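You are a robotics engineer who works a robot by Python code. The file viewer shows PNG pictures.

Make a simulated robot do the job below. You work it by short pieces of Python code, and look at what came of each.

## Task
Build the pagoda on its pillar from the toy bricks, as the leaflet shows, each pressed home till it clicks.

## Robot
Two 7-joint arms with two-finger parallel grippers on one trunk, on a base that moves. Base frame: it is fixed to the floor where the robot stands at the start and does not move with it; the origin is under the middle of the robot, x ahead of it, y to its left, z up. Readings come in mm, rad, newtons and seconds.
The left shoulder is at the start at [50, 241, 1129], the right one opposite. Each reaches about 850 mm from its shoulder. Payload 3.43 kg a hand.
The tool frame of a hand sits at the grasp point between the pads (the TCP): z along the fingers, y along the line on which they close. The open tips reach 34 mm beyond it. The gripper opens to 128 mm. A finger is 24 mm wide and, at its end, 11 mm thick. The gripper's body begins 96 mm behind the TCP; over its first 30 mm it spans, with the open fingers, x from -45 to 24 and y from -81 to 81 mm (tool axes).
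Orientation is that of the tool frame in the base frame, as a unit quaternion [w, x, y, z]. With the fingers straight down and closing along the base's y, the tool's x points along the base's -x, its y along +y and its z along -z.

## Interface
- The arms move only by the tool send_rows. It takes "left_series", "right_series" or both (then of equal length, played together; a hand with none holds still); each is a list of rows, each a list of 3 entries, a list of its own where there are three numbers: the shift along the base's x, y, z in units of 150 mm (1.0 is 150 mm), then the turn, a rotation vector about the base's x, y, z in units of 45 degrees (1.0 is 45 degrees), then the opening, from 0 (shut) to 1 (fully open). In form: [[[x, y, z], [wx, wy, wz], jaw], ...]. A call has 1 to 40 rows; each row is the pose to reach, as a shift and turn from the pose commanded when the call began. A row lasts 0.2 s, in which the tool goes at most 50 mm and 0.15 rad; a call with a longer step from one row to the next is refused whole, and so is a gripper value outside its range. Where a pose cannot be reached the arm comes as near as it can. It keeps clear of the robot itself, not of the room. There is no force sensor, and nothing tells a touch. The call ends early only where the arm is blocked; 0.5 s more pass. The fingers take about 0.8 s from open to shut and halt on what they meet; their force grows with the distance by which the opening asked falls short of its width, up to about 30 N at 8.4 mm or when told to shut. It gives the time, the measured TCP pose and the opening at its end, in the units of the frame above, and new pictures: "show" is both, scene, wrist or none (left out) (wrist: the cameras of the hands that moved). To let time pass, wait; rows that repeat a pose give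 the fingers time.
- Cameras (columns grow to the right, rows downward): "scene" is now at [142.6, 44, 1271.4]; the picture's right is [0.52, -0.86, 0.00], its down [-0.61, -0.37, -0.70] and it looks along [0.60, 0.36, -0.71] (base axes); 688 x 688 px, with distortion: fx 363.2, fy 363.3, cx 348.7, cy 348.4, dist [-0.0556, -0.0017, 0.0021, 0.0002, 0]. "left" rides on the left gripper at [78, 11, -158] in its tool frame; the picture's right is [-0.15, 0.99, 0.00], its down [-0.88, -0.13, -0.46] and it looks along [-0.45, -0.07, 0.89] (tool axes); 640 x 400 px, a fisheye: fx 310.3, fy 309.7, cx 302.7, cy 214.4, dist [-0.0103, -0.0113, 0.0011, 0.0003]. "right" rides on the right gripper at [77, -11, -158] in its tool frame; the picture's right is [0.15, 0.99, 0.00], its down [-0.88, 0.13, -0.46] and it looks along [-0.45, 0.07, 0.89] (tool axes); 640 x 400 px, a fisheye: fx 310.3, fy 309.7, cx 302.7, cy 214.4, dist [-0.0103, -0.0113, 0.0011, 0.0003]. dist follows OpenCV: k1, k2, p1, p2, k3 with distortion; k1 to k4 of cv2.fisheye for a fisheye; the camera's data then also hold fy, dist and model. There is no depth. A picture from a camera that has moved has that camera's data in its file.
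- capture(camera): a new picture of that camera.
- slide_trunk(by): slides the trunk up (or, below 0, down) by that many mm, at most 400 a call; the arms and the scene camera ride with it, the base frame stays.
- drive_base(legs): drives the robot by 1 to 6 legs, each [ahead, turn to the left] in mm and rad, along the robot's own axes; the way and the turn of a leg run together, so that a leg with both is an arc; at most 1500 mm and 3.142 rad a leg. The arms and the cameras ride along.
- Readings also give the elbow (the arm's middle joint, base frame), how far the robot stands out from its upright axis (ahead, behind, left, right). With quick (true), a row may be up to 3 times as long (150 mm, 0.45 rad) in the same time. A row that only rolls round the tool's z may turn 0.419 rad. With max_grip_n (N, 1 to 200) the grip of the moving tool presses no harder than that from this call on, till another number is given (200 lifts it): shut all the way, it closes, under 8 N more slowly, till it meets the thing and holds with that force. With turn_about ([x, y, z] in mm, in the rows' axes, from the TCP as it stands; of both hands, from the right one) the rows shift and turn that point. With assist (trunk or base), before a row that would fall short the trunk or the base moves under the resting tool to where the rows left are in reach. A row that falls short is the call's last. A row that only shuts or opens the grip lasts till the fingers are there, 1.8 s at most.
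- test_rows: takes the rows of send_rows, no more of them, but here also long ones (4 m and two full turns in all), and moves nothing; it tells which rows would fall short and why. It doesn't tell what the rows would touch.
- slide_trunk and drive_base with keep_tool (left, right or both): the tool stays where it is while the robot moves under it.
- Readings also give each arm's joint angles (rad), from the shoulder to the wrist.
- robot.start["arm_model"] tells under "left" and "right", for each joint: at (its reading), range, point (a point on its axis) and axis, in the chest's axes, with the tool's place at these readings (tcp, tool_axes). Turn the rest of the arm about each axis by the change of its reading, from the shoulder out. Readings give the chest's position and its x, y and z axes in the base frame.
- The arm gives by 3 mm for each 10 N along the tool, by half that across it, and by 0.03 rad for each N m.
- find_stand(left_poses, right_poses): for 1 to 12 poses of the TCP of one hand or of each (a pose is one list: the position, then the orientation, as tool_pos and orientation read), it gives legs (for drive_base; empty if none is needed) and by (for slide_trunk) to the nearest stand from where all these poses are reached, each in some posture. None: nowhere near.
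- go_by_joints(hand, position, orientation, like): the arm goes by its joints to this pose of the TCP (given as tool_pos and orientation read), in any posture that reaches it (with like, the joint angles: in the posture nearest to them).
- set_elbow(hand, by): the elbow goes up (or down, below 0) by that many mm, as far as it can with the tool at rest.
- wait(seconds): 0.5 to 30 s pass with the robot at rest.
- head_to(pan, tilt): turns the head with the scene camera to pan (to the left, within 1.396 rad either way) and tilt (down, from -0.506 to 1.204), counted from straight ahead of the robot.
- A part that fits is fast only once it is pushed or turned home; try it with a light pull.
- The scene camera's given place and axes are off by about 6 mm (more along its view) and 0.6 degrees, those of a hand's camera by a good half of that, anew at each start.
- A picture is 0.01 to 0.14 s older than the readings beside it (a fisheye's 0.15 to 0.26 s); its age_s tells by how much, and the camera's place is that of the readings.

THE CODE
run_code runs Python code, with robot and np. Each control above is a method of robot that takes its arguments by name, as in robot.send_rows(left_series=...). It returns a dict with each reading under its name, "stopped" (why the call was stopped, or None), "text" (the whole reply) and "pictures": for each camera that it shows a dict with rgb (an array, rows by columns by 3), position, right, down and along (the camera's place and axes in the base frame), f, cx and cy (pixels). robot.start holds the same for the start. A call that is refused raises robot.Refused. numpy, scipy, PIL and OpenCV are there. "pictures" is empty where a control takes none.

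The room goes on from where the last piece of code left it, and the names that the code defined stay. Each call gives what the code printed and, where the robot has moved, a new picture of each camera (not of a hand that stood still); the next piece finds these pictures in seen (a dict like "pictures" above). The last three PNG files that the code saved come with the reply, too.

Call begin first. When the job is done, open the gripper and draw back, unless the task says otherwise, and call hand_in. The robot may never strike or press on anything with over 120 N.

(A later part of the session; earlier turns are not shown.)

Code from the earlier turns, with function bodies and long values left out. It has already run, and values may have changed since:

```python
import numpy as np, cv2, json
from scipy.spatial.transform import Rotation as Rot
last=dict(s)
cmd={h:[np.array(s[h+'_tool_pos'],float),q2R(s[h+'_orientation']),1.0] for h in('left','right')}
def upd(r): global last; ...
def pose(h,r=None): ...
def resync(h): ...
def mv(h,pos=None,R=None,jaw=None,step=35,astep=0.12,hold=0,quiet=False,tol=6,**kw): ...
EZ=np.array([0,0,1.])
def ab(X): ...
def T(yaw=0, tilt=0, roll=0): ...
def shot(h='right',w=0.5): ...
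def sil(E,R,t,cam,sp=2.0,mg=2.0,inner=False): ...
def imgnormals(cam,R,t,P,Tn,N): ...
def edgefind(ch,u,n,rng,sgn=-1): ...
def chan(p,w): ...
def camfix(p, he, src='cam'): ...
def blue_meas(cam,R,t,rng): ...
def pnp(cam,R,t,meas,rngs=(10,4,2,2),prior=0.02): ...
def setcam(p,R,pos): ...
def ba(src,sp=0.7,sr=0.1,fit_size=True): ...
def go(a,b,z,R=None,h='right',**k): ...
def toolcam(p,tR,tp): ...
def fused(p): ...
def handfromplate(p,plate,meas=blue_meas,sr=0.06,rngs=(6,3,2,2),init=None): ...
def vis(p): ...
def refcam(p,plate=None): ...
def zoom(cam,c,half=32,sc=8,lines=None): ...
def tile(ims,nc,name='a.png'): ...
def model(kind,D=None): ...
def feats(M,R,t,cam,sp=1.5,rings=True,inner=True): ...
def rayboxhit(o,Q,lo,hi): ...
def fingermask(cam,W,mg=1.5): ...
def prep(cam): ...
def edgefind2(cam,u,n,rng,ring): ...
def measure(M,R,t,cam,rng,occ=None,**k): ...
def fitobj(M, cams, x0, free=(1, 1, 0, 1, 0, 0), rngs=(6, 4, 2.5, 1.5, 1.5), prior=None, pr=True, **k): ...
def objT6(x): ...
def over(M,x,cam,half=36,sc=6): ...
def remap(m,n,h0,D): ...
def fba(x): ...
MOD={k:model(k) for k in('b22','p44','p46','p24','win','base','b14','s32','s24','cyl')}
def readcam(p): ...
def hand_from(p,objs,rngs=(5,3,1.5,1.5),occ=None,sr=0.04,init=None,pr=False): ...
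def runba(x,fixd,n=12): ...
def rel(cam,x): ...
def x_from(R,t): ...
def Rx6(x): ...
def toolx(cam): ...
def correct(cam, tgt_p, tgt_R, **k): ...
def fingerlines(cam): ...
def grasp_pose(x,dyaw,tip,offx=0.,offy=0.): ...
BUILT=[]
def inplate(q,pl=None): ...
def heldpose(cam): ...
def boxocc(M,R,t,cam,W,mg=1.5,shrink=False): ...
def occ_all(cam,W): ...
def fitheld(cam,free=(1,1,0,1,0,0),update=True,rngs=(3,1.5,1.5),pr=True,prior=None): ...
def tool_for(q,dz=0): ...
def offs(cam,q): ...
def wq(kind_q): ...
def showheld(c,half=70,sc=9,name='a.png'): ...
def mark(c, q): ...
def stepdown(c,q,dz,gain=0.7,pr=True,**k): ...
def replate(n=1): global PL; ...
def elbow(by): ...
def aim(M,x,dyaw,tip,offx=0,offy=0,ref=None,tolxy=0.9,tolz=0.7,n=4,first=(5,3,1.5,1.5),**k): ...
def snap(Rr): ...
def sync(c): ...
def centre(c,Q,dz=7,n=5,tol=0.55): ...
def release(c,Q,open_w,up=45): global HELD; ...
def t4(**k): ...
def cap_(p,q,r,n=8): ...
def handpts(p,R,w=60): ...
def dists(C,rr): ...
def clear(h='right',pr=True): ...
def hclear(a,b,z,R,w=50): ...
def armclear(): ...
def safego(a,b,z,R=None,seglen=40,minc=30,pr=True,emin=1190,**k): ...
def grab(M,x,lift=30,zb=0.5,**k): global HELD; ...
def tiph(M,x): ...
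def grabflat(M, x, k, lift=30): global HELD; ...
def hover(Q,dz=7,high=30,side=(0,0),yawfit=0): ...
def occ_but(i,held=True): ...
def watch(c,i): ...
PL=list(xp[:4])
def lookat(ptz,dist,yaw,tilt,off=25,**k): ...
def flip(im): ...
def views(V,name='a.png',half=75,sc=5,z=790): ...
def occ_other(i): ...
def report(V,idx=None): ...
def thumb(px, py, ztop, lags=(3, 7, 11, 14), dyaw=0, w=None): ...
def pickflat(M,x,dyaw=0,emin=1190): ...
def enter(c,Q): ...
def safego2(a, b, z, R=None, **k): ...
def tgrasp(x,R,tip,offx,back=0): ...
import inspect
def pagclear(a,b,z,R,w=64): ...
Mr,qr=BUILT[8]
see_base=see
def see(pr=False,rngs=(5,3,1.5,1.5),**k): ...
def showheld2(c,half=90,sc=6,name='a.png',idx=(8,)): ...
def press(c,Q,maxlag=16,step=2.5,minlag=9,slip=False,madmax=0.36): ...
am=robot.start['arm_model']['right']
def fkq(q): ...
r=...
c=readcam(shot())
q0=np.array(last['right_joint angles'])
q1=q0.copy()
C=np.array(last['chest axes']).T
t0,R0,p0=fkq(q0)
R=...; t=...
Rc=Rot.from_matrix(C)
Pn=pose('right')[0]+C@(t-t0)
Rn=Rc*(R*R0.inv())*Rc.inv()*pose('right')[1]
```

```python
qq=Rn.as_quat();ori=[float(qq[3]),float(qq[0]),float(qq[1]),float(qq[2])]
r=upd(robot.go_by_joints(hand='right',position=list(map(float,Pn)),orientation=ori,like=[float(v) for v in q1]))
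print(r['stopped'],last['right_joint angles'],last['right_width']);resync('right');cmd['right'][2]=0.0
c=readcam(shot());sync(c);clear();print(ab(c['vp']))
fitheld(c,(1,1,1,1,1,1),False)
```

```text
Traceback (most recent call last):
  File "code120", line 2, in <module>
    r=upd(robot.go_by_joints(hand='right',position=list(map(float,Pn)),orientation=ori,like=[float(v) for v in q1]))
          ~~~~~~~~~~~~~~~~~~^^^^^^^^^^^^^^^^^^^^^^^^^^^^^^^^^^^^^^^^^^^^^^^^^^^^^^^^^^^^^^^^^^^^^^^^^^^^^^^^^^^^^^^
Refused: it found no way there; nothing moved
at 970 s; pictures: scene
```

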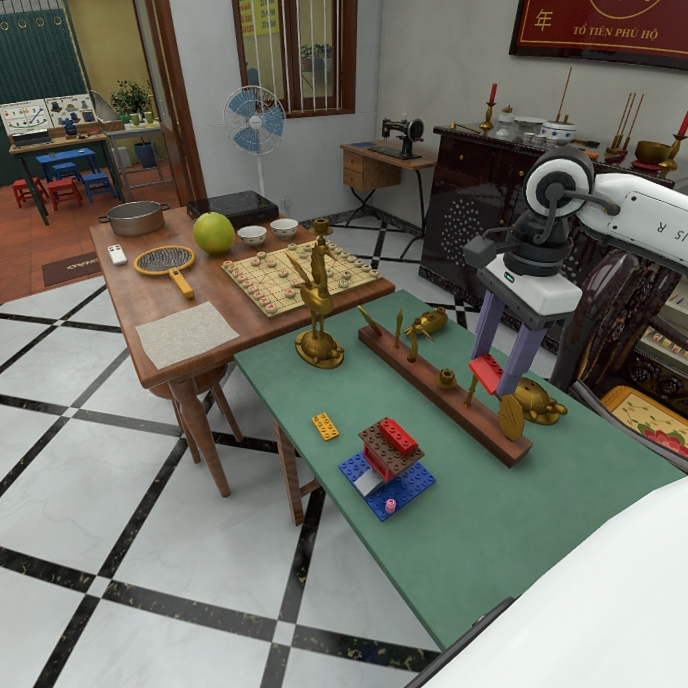

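```python
r=upd(robot.set_elbow(hand='right',by=-40.));clear();sync(readcam(shot()))
for (a_,b_,z_,y_) in [(628,175,1005,-17),(612,192,1000,-13),(592,208,995,-9)]:
    safego(a_,b_,z_,T(y_),seglen=12,emin=1100)
```

```text
clear {'leaflet': 100, 'chair': 312, 'crane': 256, 'rack': 121} elbow [ 747. -108. 1161.] q [0.202, 1.445, 0.054, 2.018, -1.573, 1.855, -0.771]
Traceback (most recent call last):
  File "code121", line 1, in <module>
    r=upd(robot.set_elbow(hand='right',by=-40.));clear();sync(readcam(shot()))
                                                              ~~~~~~~^^^^^^^^
  File "code32", line 16, in readcam
    tR,tp=fused(p);q=toolcam(p,tR,tp);q['vR'],q['vp']=tR,tp;return q
          ~~~~~^^^
  File "code27", line 9, in fused
    cR=Rot.from_matrix(Rc(p)@Rn.T);cp=p['position']-cR.apply(CT)
                       ~~^^^
TypeError: 'scipy.spatial.transform._rotation.Rotation' object is not callable
at 973 s; pictures: scene
```

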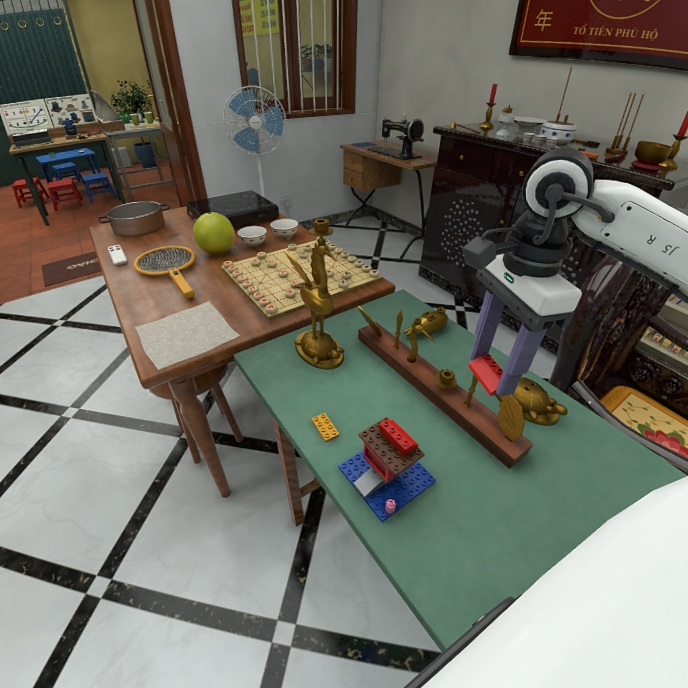

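```python
import linecache,re,types
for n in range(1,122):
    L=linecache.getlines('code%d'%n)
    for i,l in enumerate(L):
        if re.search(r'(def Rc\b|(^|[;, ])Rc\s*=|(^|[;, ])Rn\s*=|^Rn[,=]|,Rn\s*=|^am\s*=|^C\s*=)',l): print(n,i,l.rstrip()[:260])
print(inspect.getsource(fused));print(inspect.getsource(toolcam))
# globals used by my functions that I may have overwritten lately
mine={'C','am','q0','q1','t0','R0','p0','t','R','p','s','Pn','qq','ori','V','k','W','x','x6','Mi','q','R_','t_','VS','rows','gp','gR','tp','tR','M','r','i','pag','R10','xh','cr','fr','Mr','qr','f','yaw','a_','b_','z_','y_','n','L','l','Rn','Rc','ok','zgrab'}
import dis
def gl(co):
    s_={i_.argval for i_ in dis.get_instructions(co) if i_.opname=='LOAD_GLOBAL'}
    for k_ in co.co_consts:
        if isinstance(k_,types.CodeType): s_|=gl(k_)
    return s_
for nm,fn in list(globals().items()):
    if isinstance(fn,types.FunctionType) and fn.__code__.co_filename.startswith('code'):
        u=gl(fn.__code__)&mine
        if u: print(nm,u)
```

```text
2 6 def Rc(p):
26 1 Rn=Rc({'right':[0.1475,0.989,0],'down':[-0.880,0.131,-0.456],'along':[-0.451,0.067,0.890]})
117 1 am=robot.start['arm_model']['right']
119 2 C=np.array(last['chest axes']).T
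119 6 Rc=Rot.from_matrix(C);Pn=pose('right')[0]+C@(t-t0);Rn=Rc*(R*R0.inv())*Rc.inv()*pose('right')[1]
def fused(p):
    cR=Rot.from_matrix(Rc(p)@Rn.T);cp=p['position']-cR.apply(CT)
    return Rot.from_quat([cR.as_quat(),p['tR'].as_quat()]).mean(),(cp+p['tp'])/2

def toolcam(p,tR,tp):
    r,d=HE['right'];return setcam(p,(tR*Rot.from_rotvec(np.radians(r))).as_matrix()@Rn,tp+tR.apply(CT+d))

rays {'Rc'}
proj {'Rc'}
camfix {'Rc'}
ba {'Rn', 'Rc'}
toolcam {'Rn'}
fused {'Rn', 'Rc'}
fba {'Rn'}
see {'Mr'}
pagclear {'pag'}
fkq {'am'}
at 973 s; pictures: none, as the robot has not moved
```

```python
def Rc(p):
    R=np.array([p['right'],p['down'],p['along']],float).T
    u,_,vt=np.linalg.svd(R); return u@vt
Rn=Rc({'right':[0.1475,0.989,0],'down':[-0.880,0.131,-0.456],'along':[-0.451,0.067,0.890]})
c=readcam(shot());print(ab(c['vp']),cmd['right'][2]);fitheld(c,(1,1,0,1,0,0),False);sync(c)
for (a_,b_,z_,y_) in [(628,175,1005,-17),(612,192,1000,-13),(592,208,995,-9)]:
    safego(a_,b_,z_,T(y_),seglen=12,emin=1100)
```

```text
[ 639.02  160.56 1009.66] 0.0
  in hand [ 1.67  0.4  42.06] turn vs before [-0.    0.   -0.25]
at [ 629.  177. 1005.] worst {'leaflet': 88, 'chair': 310, 'crane': 235, 'rack': 122} arm {'leaflet': 88, 'chair': 310, 'crane': 399, 'rack': 310} elbow [ 741.  -88. 1150.] [0.494, 1.382, -0.23, 1.995, -1.614, 1.881, -0.796]
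at [612. 194. 999.] worst {'leaflet': 70, 'chair': 297, 'crane': 213, 'rack': 128} arm {'leaflet': 70, 'chair': 297, 'crane': 374, 'rack': 289} elbow [ 733.  -61. 1129.] [0.665, 1.283, -0.375, 1.965, -1.669, 1.937, -0.829]
at [592. 209. 994.] worst {'leaflet': 69, 'chair': 290, 'crane': 194, 'rack': 137} arm {'leaflet': 72, 'chair': 290, 'crane': 355, 'rack': 273} elbow [ 727.  -40. 1125.] [0.801, 1.222, -0.525, 1.948, -1.691, 1.937, -0.846]
at 978 s; pictures: scene, right
```

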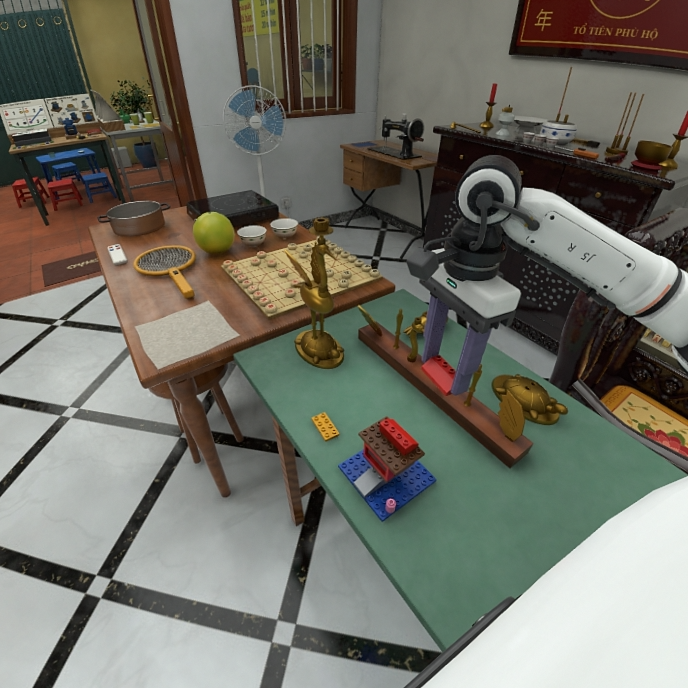

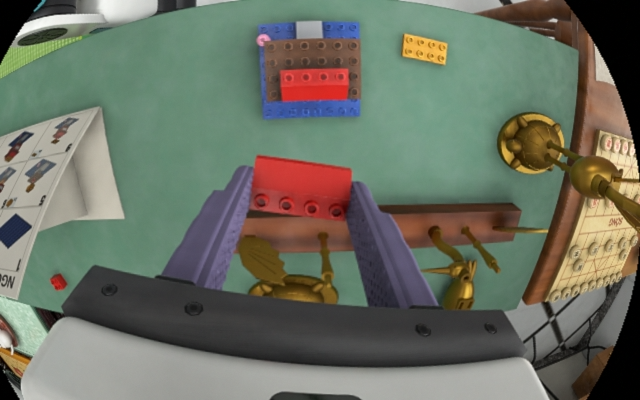

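```python
upd(robot.set_elbow(hand='right',by=50.));clear()
safego(560,220,990,T(-3),seglen=20,emin=1190)
upd(robot.set_elbow(hand='right',by=35.));clear()
Q=[-16.3,0.31,95.4,0.13];Qs=[Q[0]-4,Q[1],Q[2],Q[3]]
tp,tR=tool_for(Qs,45);safego(*ab(tp),tR)
c=replate();sync(c);print('plate',np.round(PL,2),'mad %.2f'%c['mad'],c['n'])
c=see();print(offs(c,Q))
showheld2(c,idx=(8,9))
```

```text
clear {'leaflet': 113, 'chair': 294, 'crane': 193, 'rack': 148} elbow [ 736.  -50. 1172.] q [1.164, 1.339, -1.0, 1.95, -1.59, 1.763, -0.838]
at [561. 220. 991.] worst {'leaflet': 111, 'chair': 289, 'crane': 184, 'rack': 163} arm {'leaflet': 169, 'chair': 311, 'crane': 358, 'rack': 325} elbow [ 727.  -29. 1244.] [2.128, 1.243, -2.108, 1.951, -1.412, 1.499, -0.869]
clear {'leaflet': 194, 'chair': 333, 'crane': 183, 'rack': 178} elbow [ 718.  -30. 1281.] q [2.377, 1.162, -2.443, 1.951, -1.333, 1.365, -0.892]
at [498. 220. 925.] worst {'leaflet': 184, 'chair': 312, 'crane': 175, 'rack': 192} arm {'leaflet': 184, 'chair': 312, 'crane': 325, 'rack': 304} elbow [ 702.   19. 1249.] [1.99, 1.07, -2.196, 2.016, -1.496, 1.257, -0.731]
base [515.98 220.5  740.35   1.38   0.     0.  ] mad 0.15 n 183
plate [515.98 220.5  740.35   1.38] mad 0.14 188
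    roof-vs-base [-0.94  0.03 -1.12] n 156 192 mad 0.26 0.13
[-1.74 -0.31 46.75  0.1   0.27 -0.57]
at 986 s; pictures: scene, right, a.png
```

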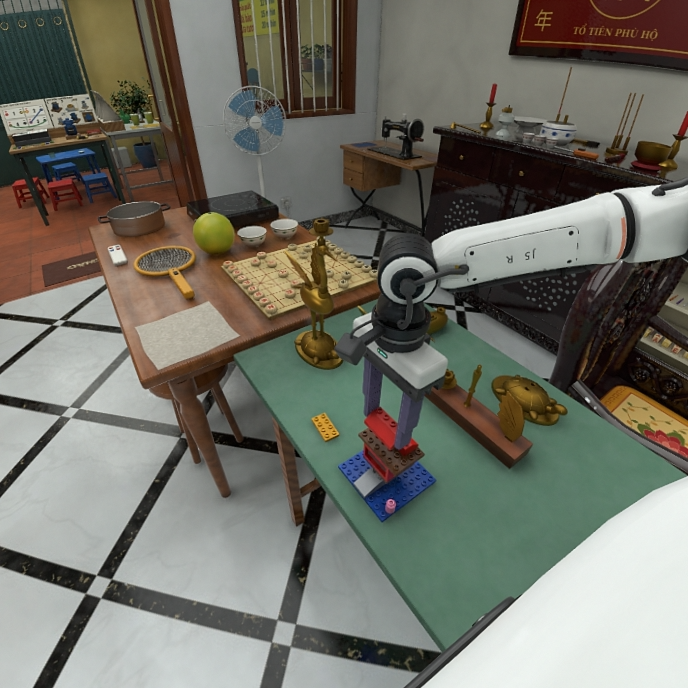

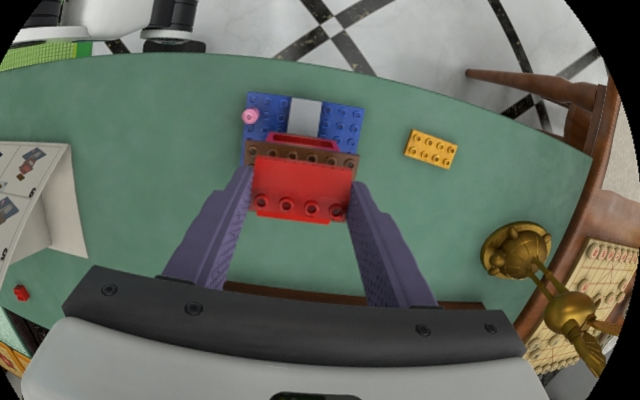

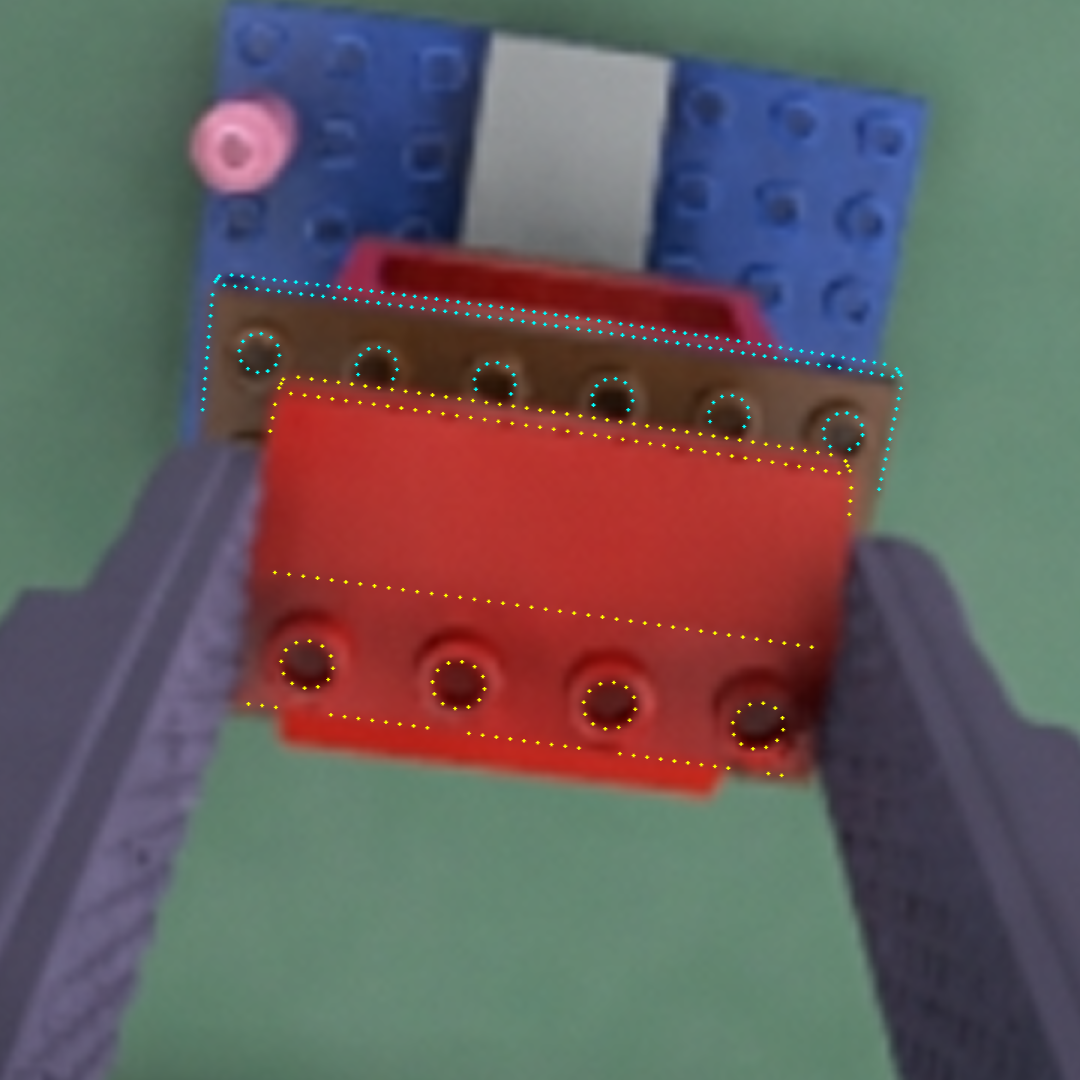

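```python
RQ=[-0.4,0.22,89.65,0.1];BUILT[8]=(Mr,RQ);BUILT[9]=(MOD['s24'],[15.6,0.25,96.1,180.1])
see_roof=see;see=see_base
def nb(c,i,free=(1,1,0,1,0,0)):
    Mi,q=BUILT[i];x0=inplate(q);x=fitobj(Mi,[c],x0,free=free,rngs=(2,1.5,1.5),occ=occ_but2(i),pr=False);return (x-x0)[:4]
def occ_but2(i):
    def f(cam,W):
        m=occ_but(i)(cam,W)
        return m
    return f
Q=[-16.4,0.2,96.05,0.1];Qs=[Q[0]-3.5,Q[1],Q[2],Q[3]]
c=see();fitheld(c,(1,1,0,0,0,0));print(offs(c,Q))
correct(c,*tool_for(Qs,28),quiet=True,step=10,tol=9);c=see();print(offs(c,Q))
correct(c,*tool_for(Qs,20),quiet=True,step=6,tol=9);c=see();print(offs(c,Q))
assert offs(c,Q)[0]<-2
mv('right',cmd['right'][0]-EZ*(offs(c,Q)[2]-8.5),quiet=True,step=5,tol=9);c=see();print(offs(c,Q),c['mad'],c['n'])
print('back slope',nb(c,9),'roof',nb(c,8))
showheld2(c,idx=(8,9))
```

```text
in hand [ 1.71  0.35 42.06] turn vs before [-0. -0.  0.]
[-2.69 -0.3  45.48  0.1   0.26 -0.42]
[-3.62 -0.04 27.46 -0.18 -0.1   0.34]
[-3.75 -0.01 19.96 -0.25 -0.26 -0.28]
[-3.83 -0.01  8.38 -0.17 -0.23 -0.35] 0.10991503568212325 208
back slope [-0.03 -0.08  0.   -0.22] roof [-0.12 -0.27  0.    0.08]
at 990 s; pictures: scene, right, a.png
```

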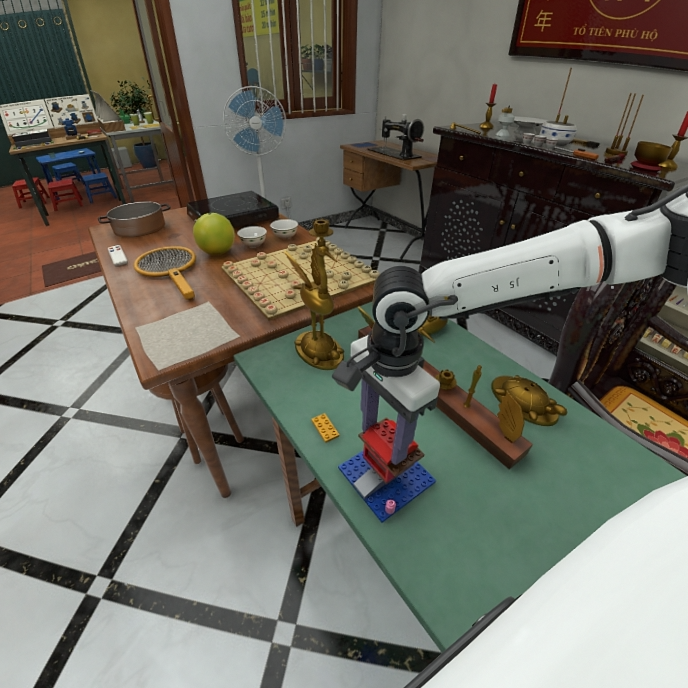

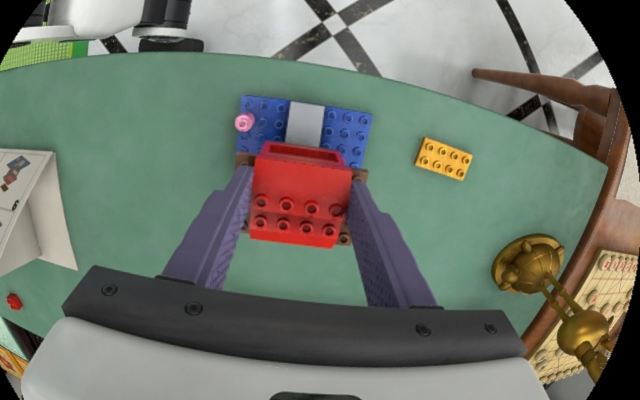

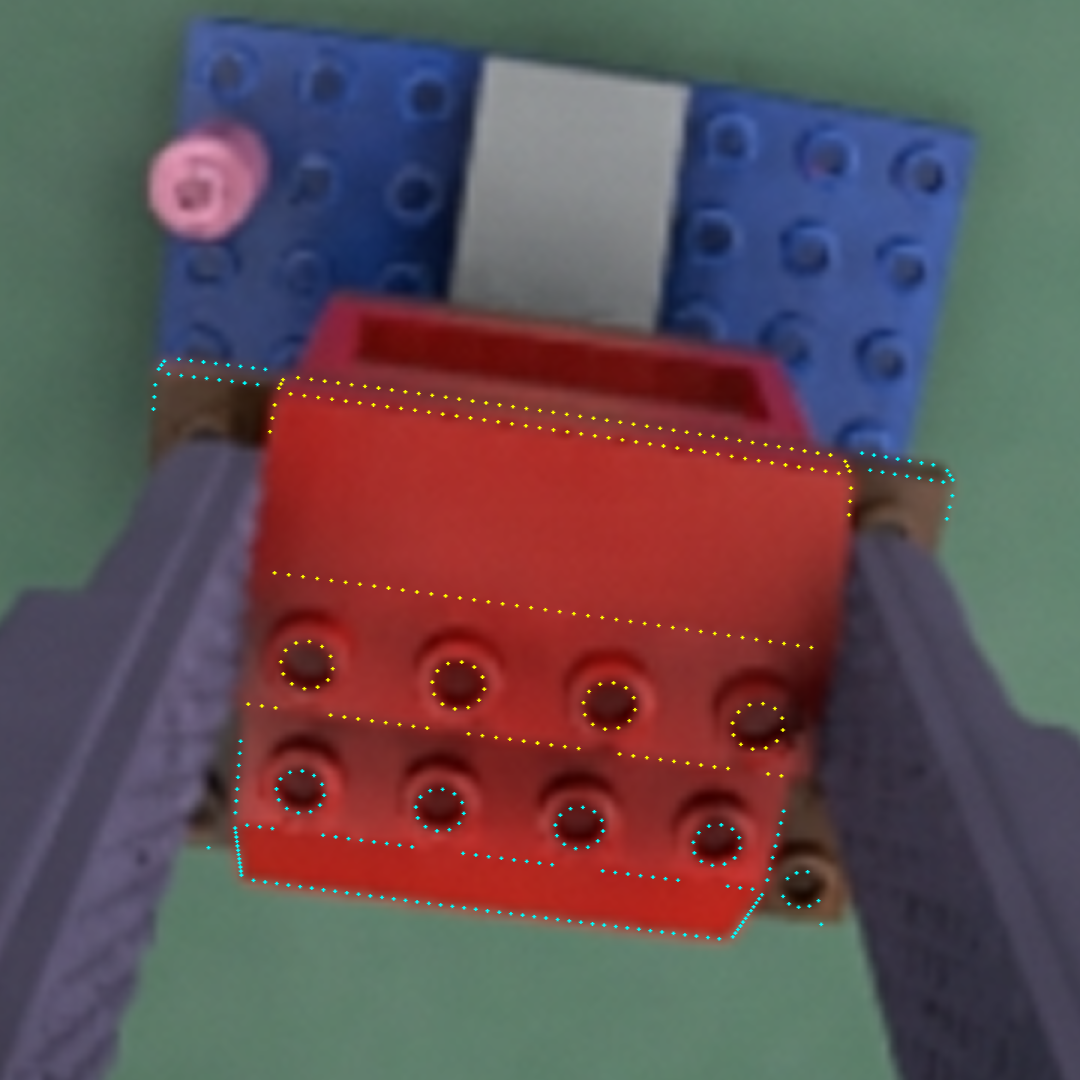

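```python
Q=[-16.5,0.12,96.05,0.0];Qs=[Q[0]-1.2,Q[1],Q[2],Q[3]]
correct(c,*tool_for(Qs,7.5),quiet=True,step=2,tol=9);c=see();print(offs(c,Q),nb(c,9))
c=centre(c,Q,7,tol=0.45);print(nb(c,9))
c=enter(c,Q);print(nb(c,9))
showheld2(c,idx=(8,9))
```

```text
[-1.54  0.1   7.24  0.12  0.25 -0.27] [ 0.01  0.    0.   -0.03]
 centre [-0.24  0.53  7.27  0.06  0.19  0.27]
 centre [ 0.46  0.44  6.27  0.2  -0.2   0.19]
 centre [-0.01 -0.4   7.14  0.16 -0.14  0.17]
[0.13 0.16 0.   0.17]
aim 5.3 offs [-0.74 -0.4   5.43  0.22 -0.19  0.17] lag 0.1 plate-vs-reading [-0.79  0.52  0.13] w 62.6 mad 0.10
aim 5.0 offs [-0.71 -0.41  5.45  0.22 -0.19  0.16] lag 0.5 plate-vs-reading [-0.84  0.48  0.11] w 62.6 mad 0.11
aim 3.5 offs [ 0.48 -0.1   3.72  0.22 -0.21  0.08] lag 0.2 plate-vs-reading [-0.19  0.01  0.12] w 62.6 mad 0.12
aim 2.0 offs [ 0.38  0.05  2.69  0.13 -0.06  0.03] lag 0.7 plate-vs-reading [-0.43  0.35 -0.17] w 62.6 mad 0.10
[0.12 0.12 0.   0.13]
at 998 s; pictures: scene, right, a.png
```

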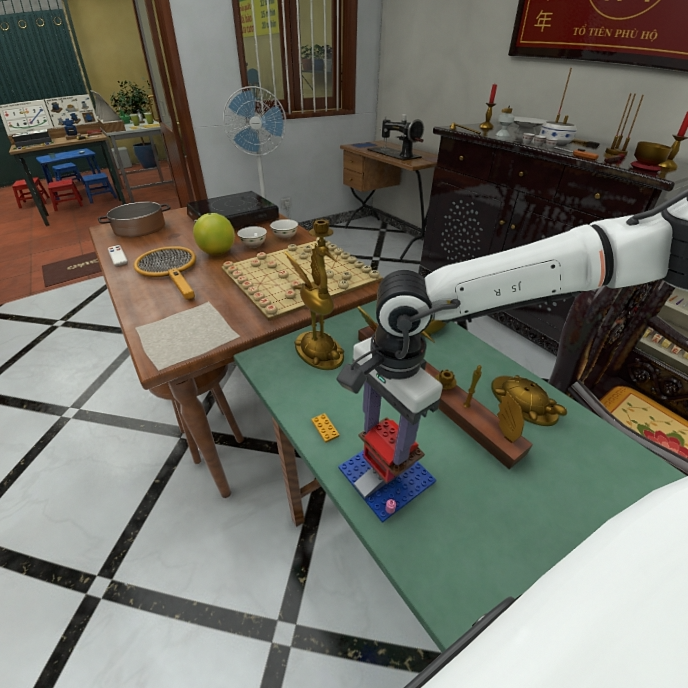

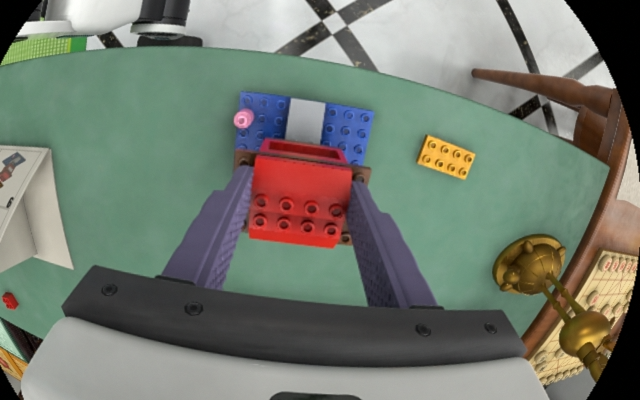

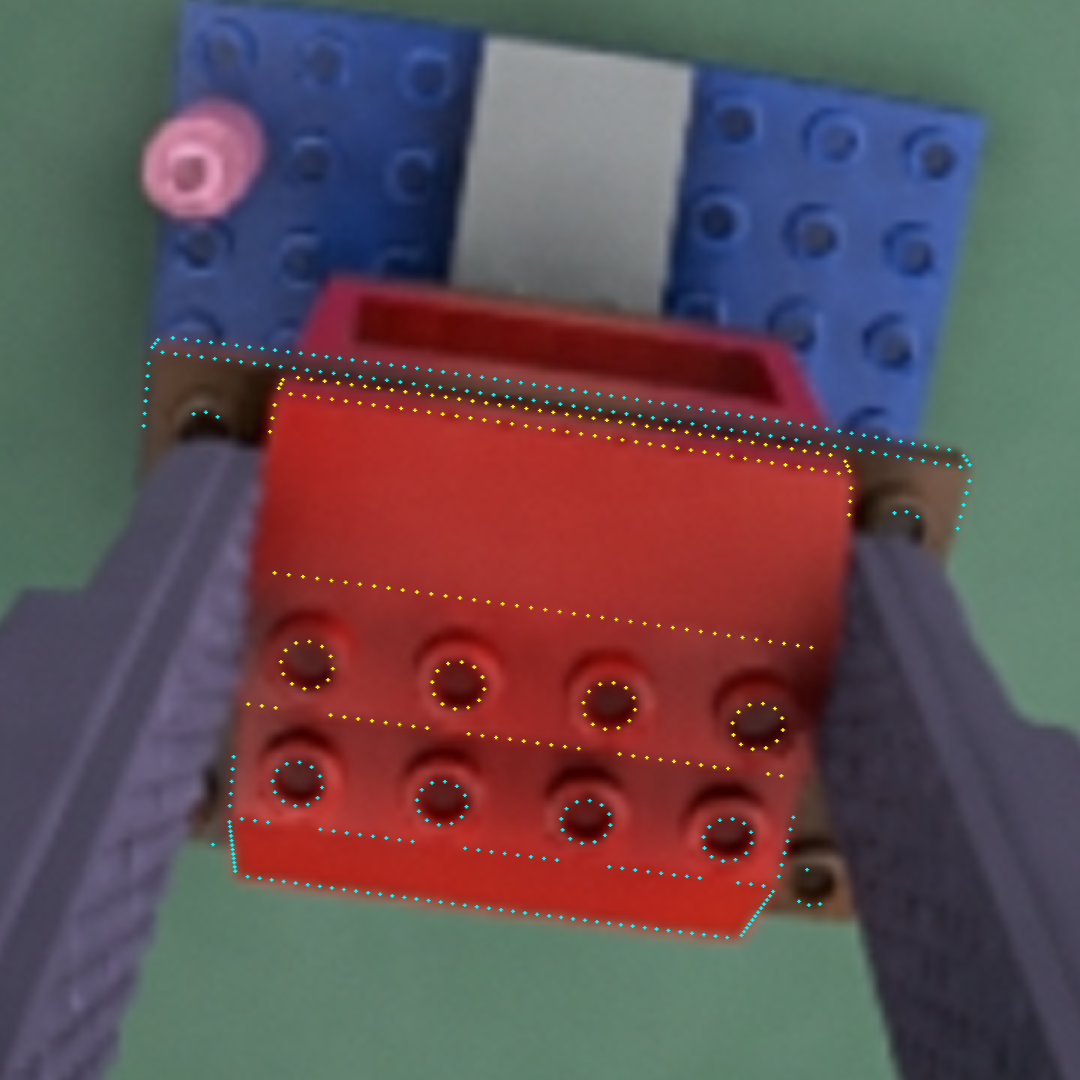

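```python
Q=[-16.5,0.12,96.05,0.0]
c,ok=press(c,Q,maxlag=14,step=2.2,minlag=12,slip=False);print(ok,nb(c,9),nb(c,9,(1,1,1,0,0,0)));fitheld(c,(1,1,1,1,1,1),False)
showheld2(c,idx=(8,9))
```

```text
aim -0.2 offs [-0.27  0.32  2.41 -0.03 -0.33 -0.04] lag 2.6 plate-vs-reading [-1.33  0.58 -0.48] w 62.6 mad 0.10
aim -2.4 offs [-0.21  0.33  2.24 -0.04 -0.22 -0.01] lag 4.6 plate-vs-reading [-1.35  0.64 -0.37] w 62.6 mad 0.09
aim -4.6 offs [-0.34  0.29  2.06 -0.05 -0.29 -0.1 ] lag 6.7 plate-vs-reading [-1.27  0.72 -0.37] w 62.6 mad 0.09
aim -6.8 offs [-0.84  0.45  1.76 -0.03 -0.3  -0.03] lag 8.6 plate-vs-reading [-1.1   0.99  0.34] w 62.6 mad 0.11
SIDEWAYS
False [-0.74  0.41  0.    0.14] [-0.83  0.39  0.09  0.  ]
  in hand [ 1.59  0.34 41.62] turn vs before [-0.12 -1.4  -0.2 ]
at 1002 s; pictures: scene, a.png
```

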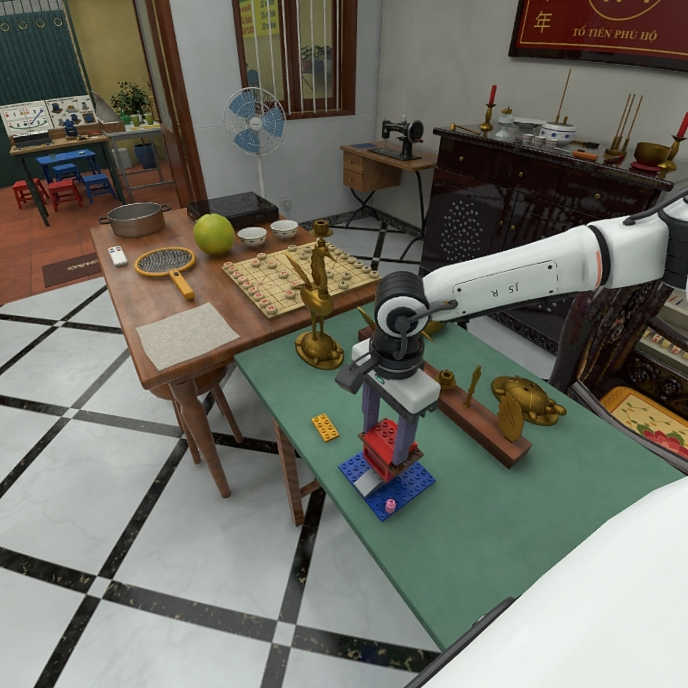

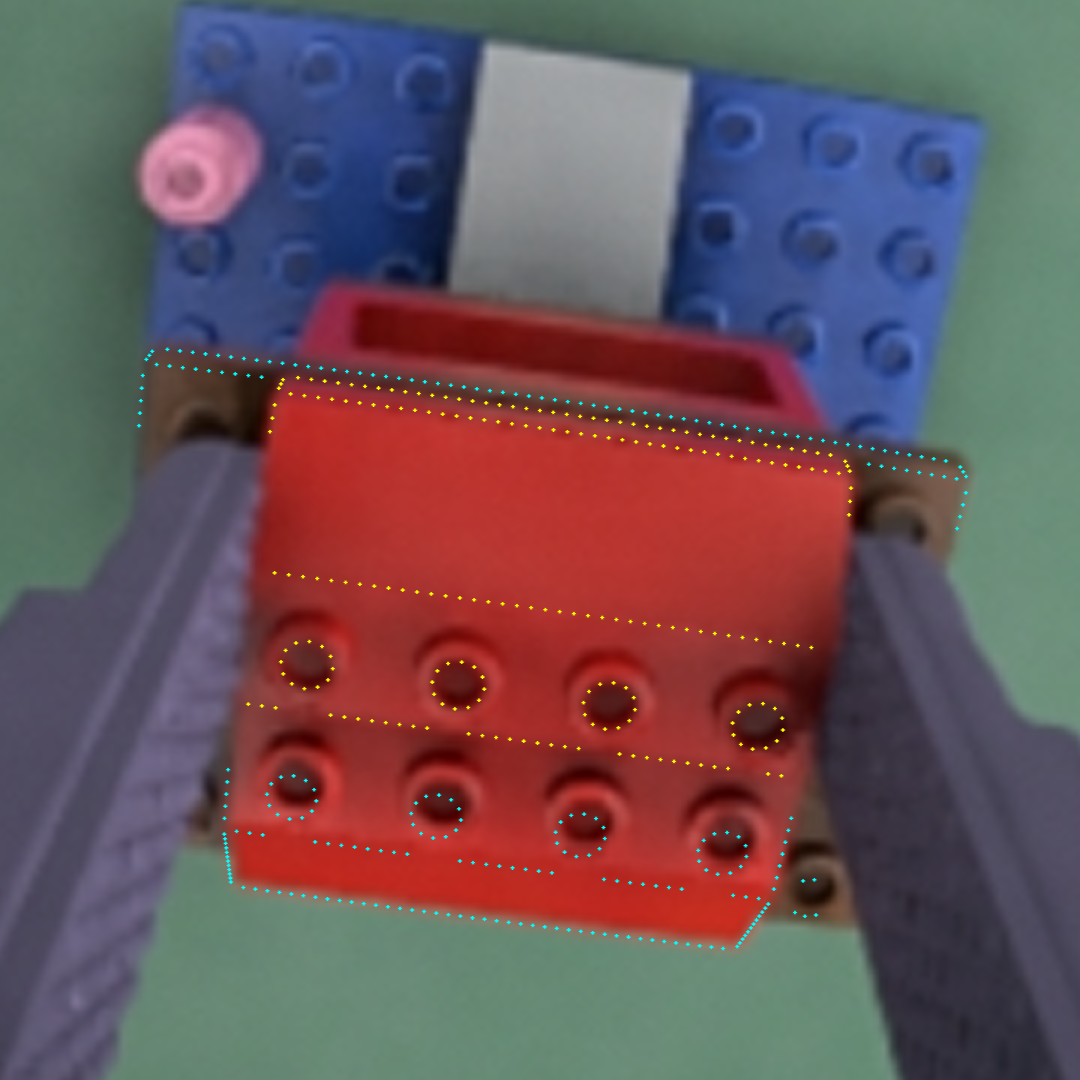

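```python
Q=[-16.15,0.15,96.05,0.0]
c=stepdown(c,Q,-6.8,gain=0.9);print('   back',nb(c,9))
for dz in (-8.3,-10):
    c=stepdown(c,Q,dz,gain=0.6);e=nb(c,9);print('   back',e)
    if np.hypot(*e[:2])>1.2: break
showheld2(c,idx=(8,9))
```

```text
aim -6.8 offs [-1.28  0.31  1.76  0.06 -0.24 -0.07] lag 8.6 plate-vs-reading [-0.51  1.63  0.74] w 62.6 mad 0.13
   back [-0.83  0.28  0.    0.11]
aim -8.3 offs [-1.18  0.35  1.29  0.3  -0.04 -0.07] lag 9.6 plate-vs-reading [0.1  1.66 1.04] w 62.6 mad 0.09
   back [-0.9   0.31  0.    0.1 ]
aim -10.0 offs [-0.81  0.19 -0.37  0.32  0.16 -0.1 ] lag 9.6 plate-vs-reading [-0.91  1.71 -0.39] w 62.6 mad 0.12
   back [-0.74  0.08  0.   -0.7 ]
at 1005 s; pictures: scene, a.png
```

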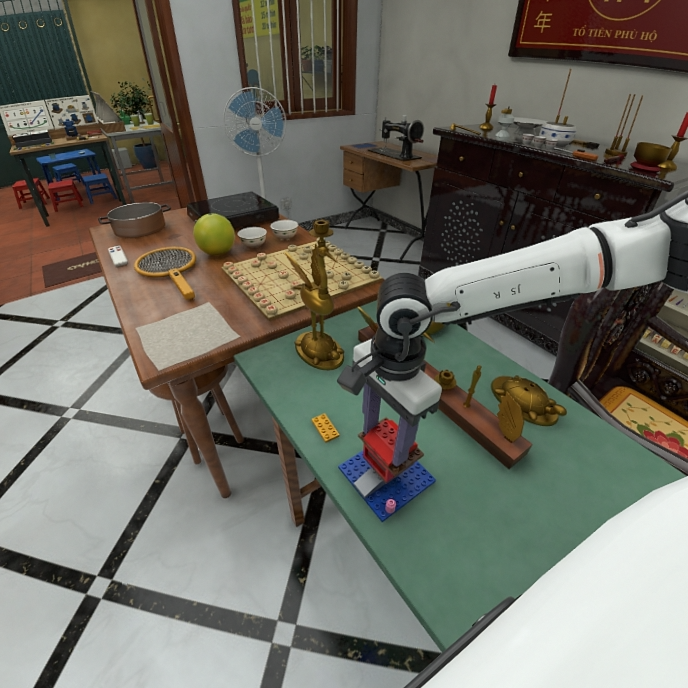

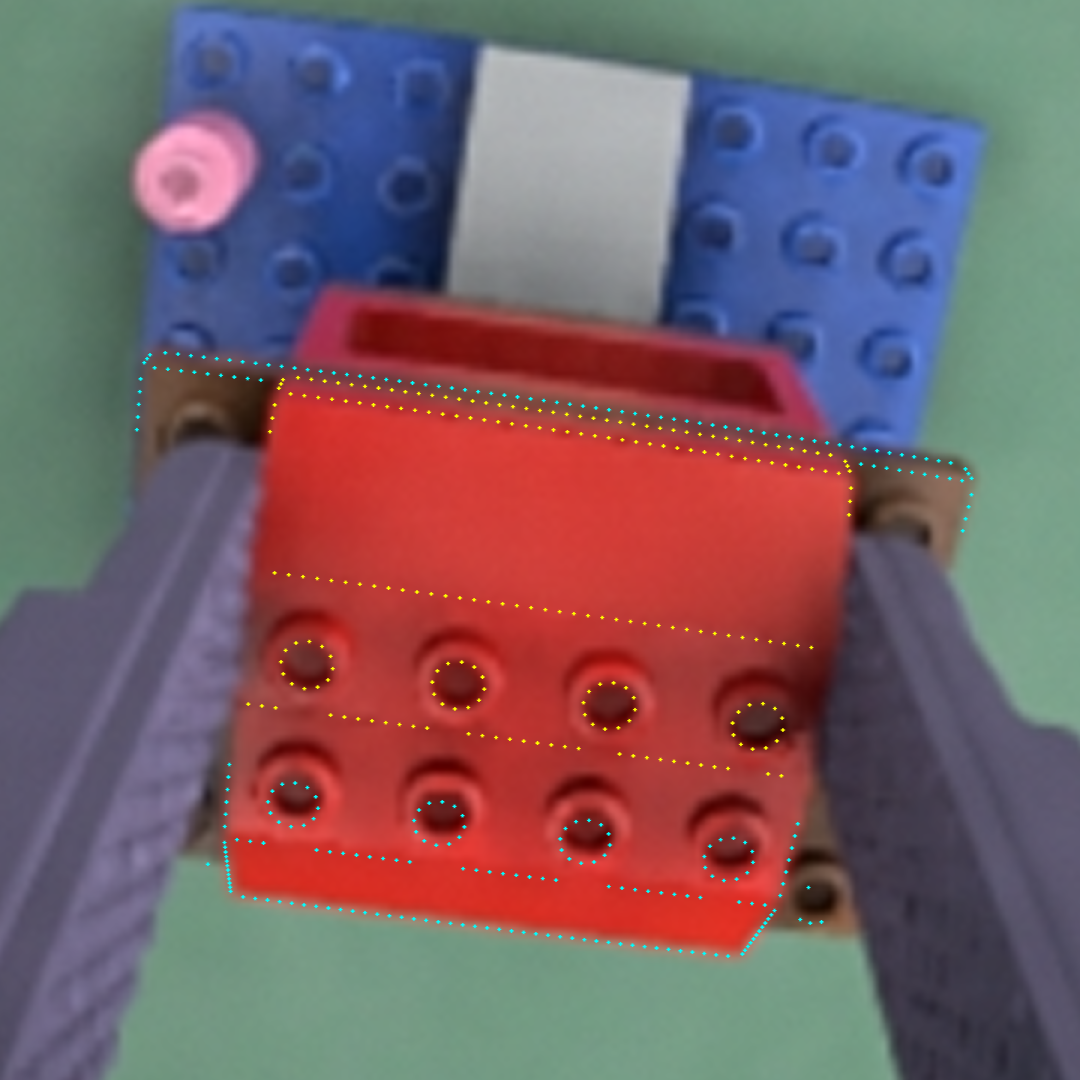

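```python
Q=[-16.15,0.15,96.05,0.0]
for dz in (-12,-14):
    c=stepdown(c,Q,dz,gain=0.6);e=nb(c,9,(1,1,1,0,0,0));print('   back',e)
    if np.hypot(*e[:2])>1.3: break
c=stepdown(c,Q,-7,gain=0);print('   back',nb(c,9,(1,1,1,0,0,0)))
showheld2(c,idx=(8,9))
```

```text
aim -12.0 offs [-0.83  0.21 -0.41  0.31  0.09 -0.09] lag 11.6 plate-vs-reading [-0.84  1.69 -0.43] w 62.6 mad 0.12
   back [-0.89  0.08  0.52  0.  ]
aim -14.0 offs [-0.45  0.36 -0.86 -0.1  -0.04 -0.06] lag 13.1 plate-vs-reading [-0.16  0.88 -1.11] w 62.6 mad 0.11
   back [-0.68  0.25  0.67  0.  ]
aim -7.0 offs [-0.19  0.29 -0.84 -0.05  0.13  0.  ] lag 6.2 plate-vs-reading [-0.29  0.95 -1.18] w 62.6 mad 0.11
   back [-0.38  0.22  0.53  0.  ]
at 1008 s; pictures: scene, a.png
```

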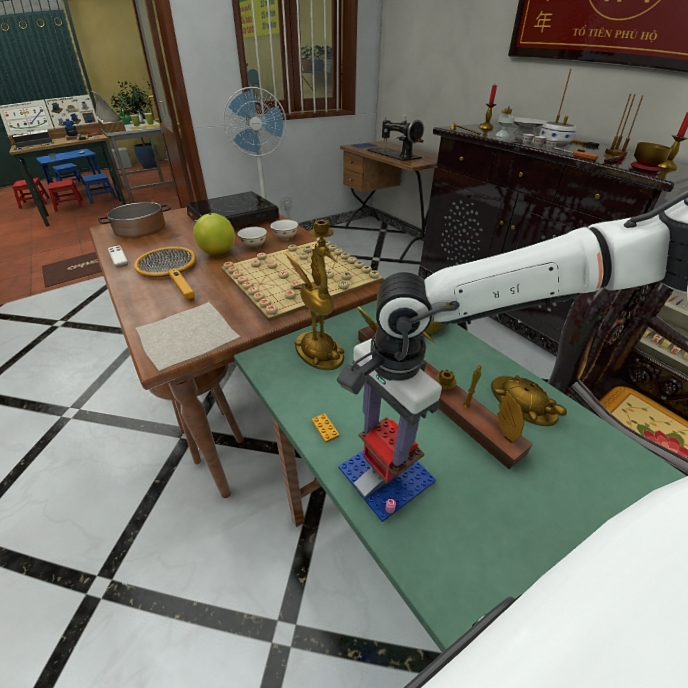

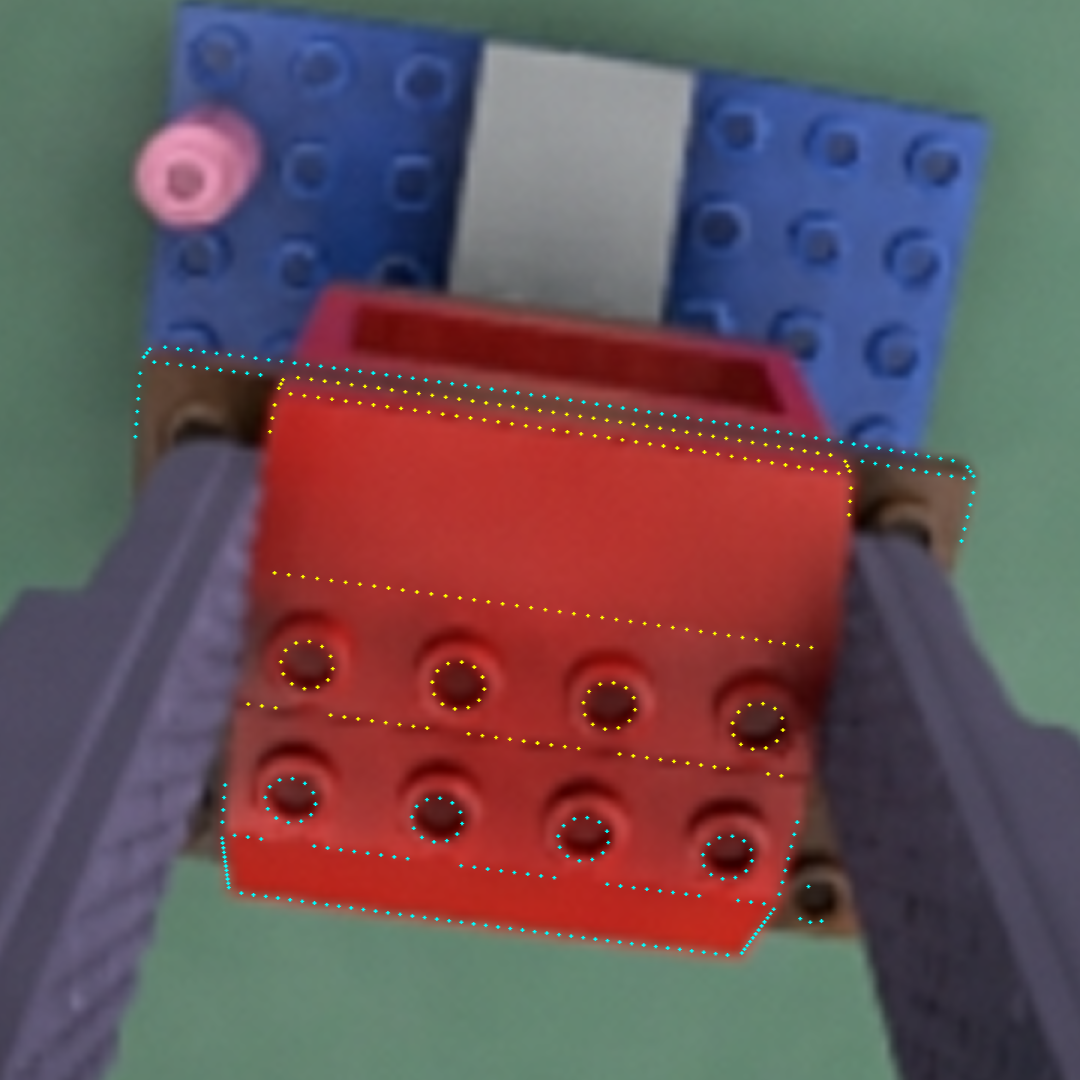

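```python
Q=[-16.35,0.25,96.05,0.05]
c=stepdown(c,Q,-4,gain=0.6);print('   back',nb(c,9))
c=release(c,Q,80)
print(len(BUILT),nb(c,9,(1,1,1,1,0,0)),nb(c,10,(1,1,1,1,0,0)),nb(c,8,(1,1,1,1,0,0)))
safego(495,221,965,T(1.4),pr=False)
lookat(840,120,1.4,35)
V=[replate()];sync(V[0]);print(V[0]['mad'],V[0]['n'])
for yaw in (-30,28):
    lookat(840,120,yaw,43,pr=False)
    V.append(see_base());print(V[-1]['mad'],V[-1]['n'],clear(pr=False))
report(V,[1,2,3,4,7,8,9,10])
views(V,half=70,sc=5,z=815)
```

```text
aim -4.0 offs [-0.12  0.04 -0.8   0.03  0.04 -0.04] lag 3.2 plate-vs-reading [0.07 1.2  0.01] w 62.6 mad 0.12
   back [-0.04  0.09  0.   -0.04]
aim -1.6 offs [-0.13 -0.11 -0.86  0.11  0.01  0.03] lag 0.7 plate-vs-reading [ 2.03 -0.16 -0.87] w 62.6 mad 0.12
base [519.03 220.72 740.35   1.48   0.     0.  ] mad 0.14 n 163
11 [-1.21 -0.2   1.54  0.17] [-1.12 -0.14  0.49  0.08] [-0.02  0.   -0.93  0.02]
at [471. 218. 949.] worst {'leaflet': 214, 'chair': 342, 'crane': 207, 'rack': 239} arm {'leaflet': 235, 'chair': 403, 'crane': 336, 'rack': 365} elbow [ 587.  124. 1281.] [1.944, 0.543, -2.178, 1.984, -1.585, 1.674, -0.262]
base [517.79 219.76 740.35   1.4    0.     0.  ] mad 0.18 n 493
0.1369412069103373 480
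0.2179439433647094 562 {'leaflet': 241, 'chair': 442, 'crane': 173, 'rack': 230}
0.16527983808703195 532 {'leaflet': 244, 'chair': 428, 'crane': 291, 'rack': 240}
1 b22 dx,dy 0.00 0.00 z 25.60
2 s32 dx,dy -0.07 0.02 z 6.66
3 cyl dx,dy -0.30 0.17 z 6.82
4 p44 dx,dy 0.04 0.15 z 44.54
7 win dx,dy -0.21 -0.00 z 51.19
8 p46 dx,dy 0.10 -0.14 z 89.57
9 s24 dx,dy -0.71 0.00 z 96.32
10 s24 dx,dy -0.18 0.04 z 96.36
at 1023 s; pictures: scene, right, a.png
```

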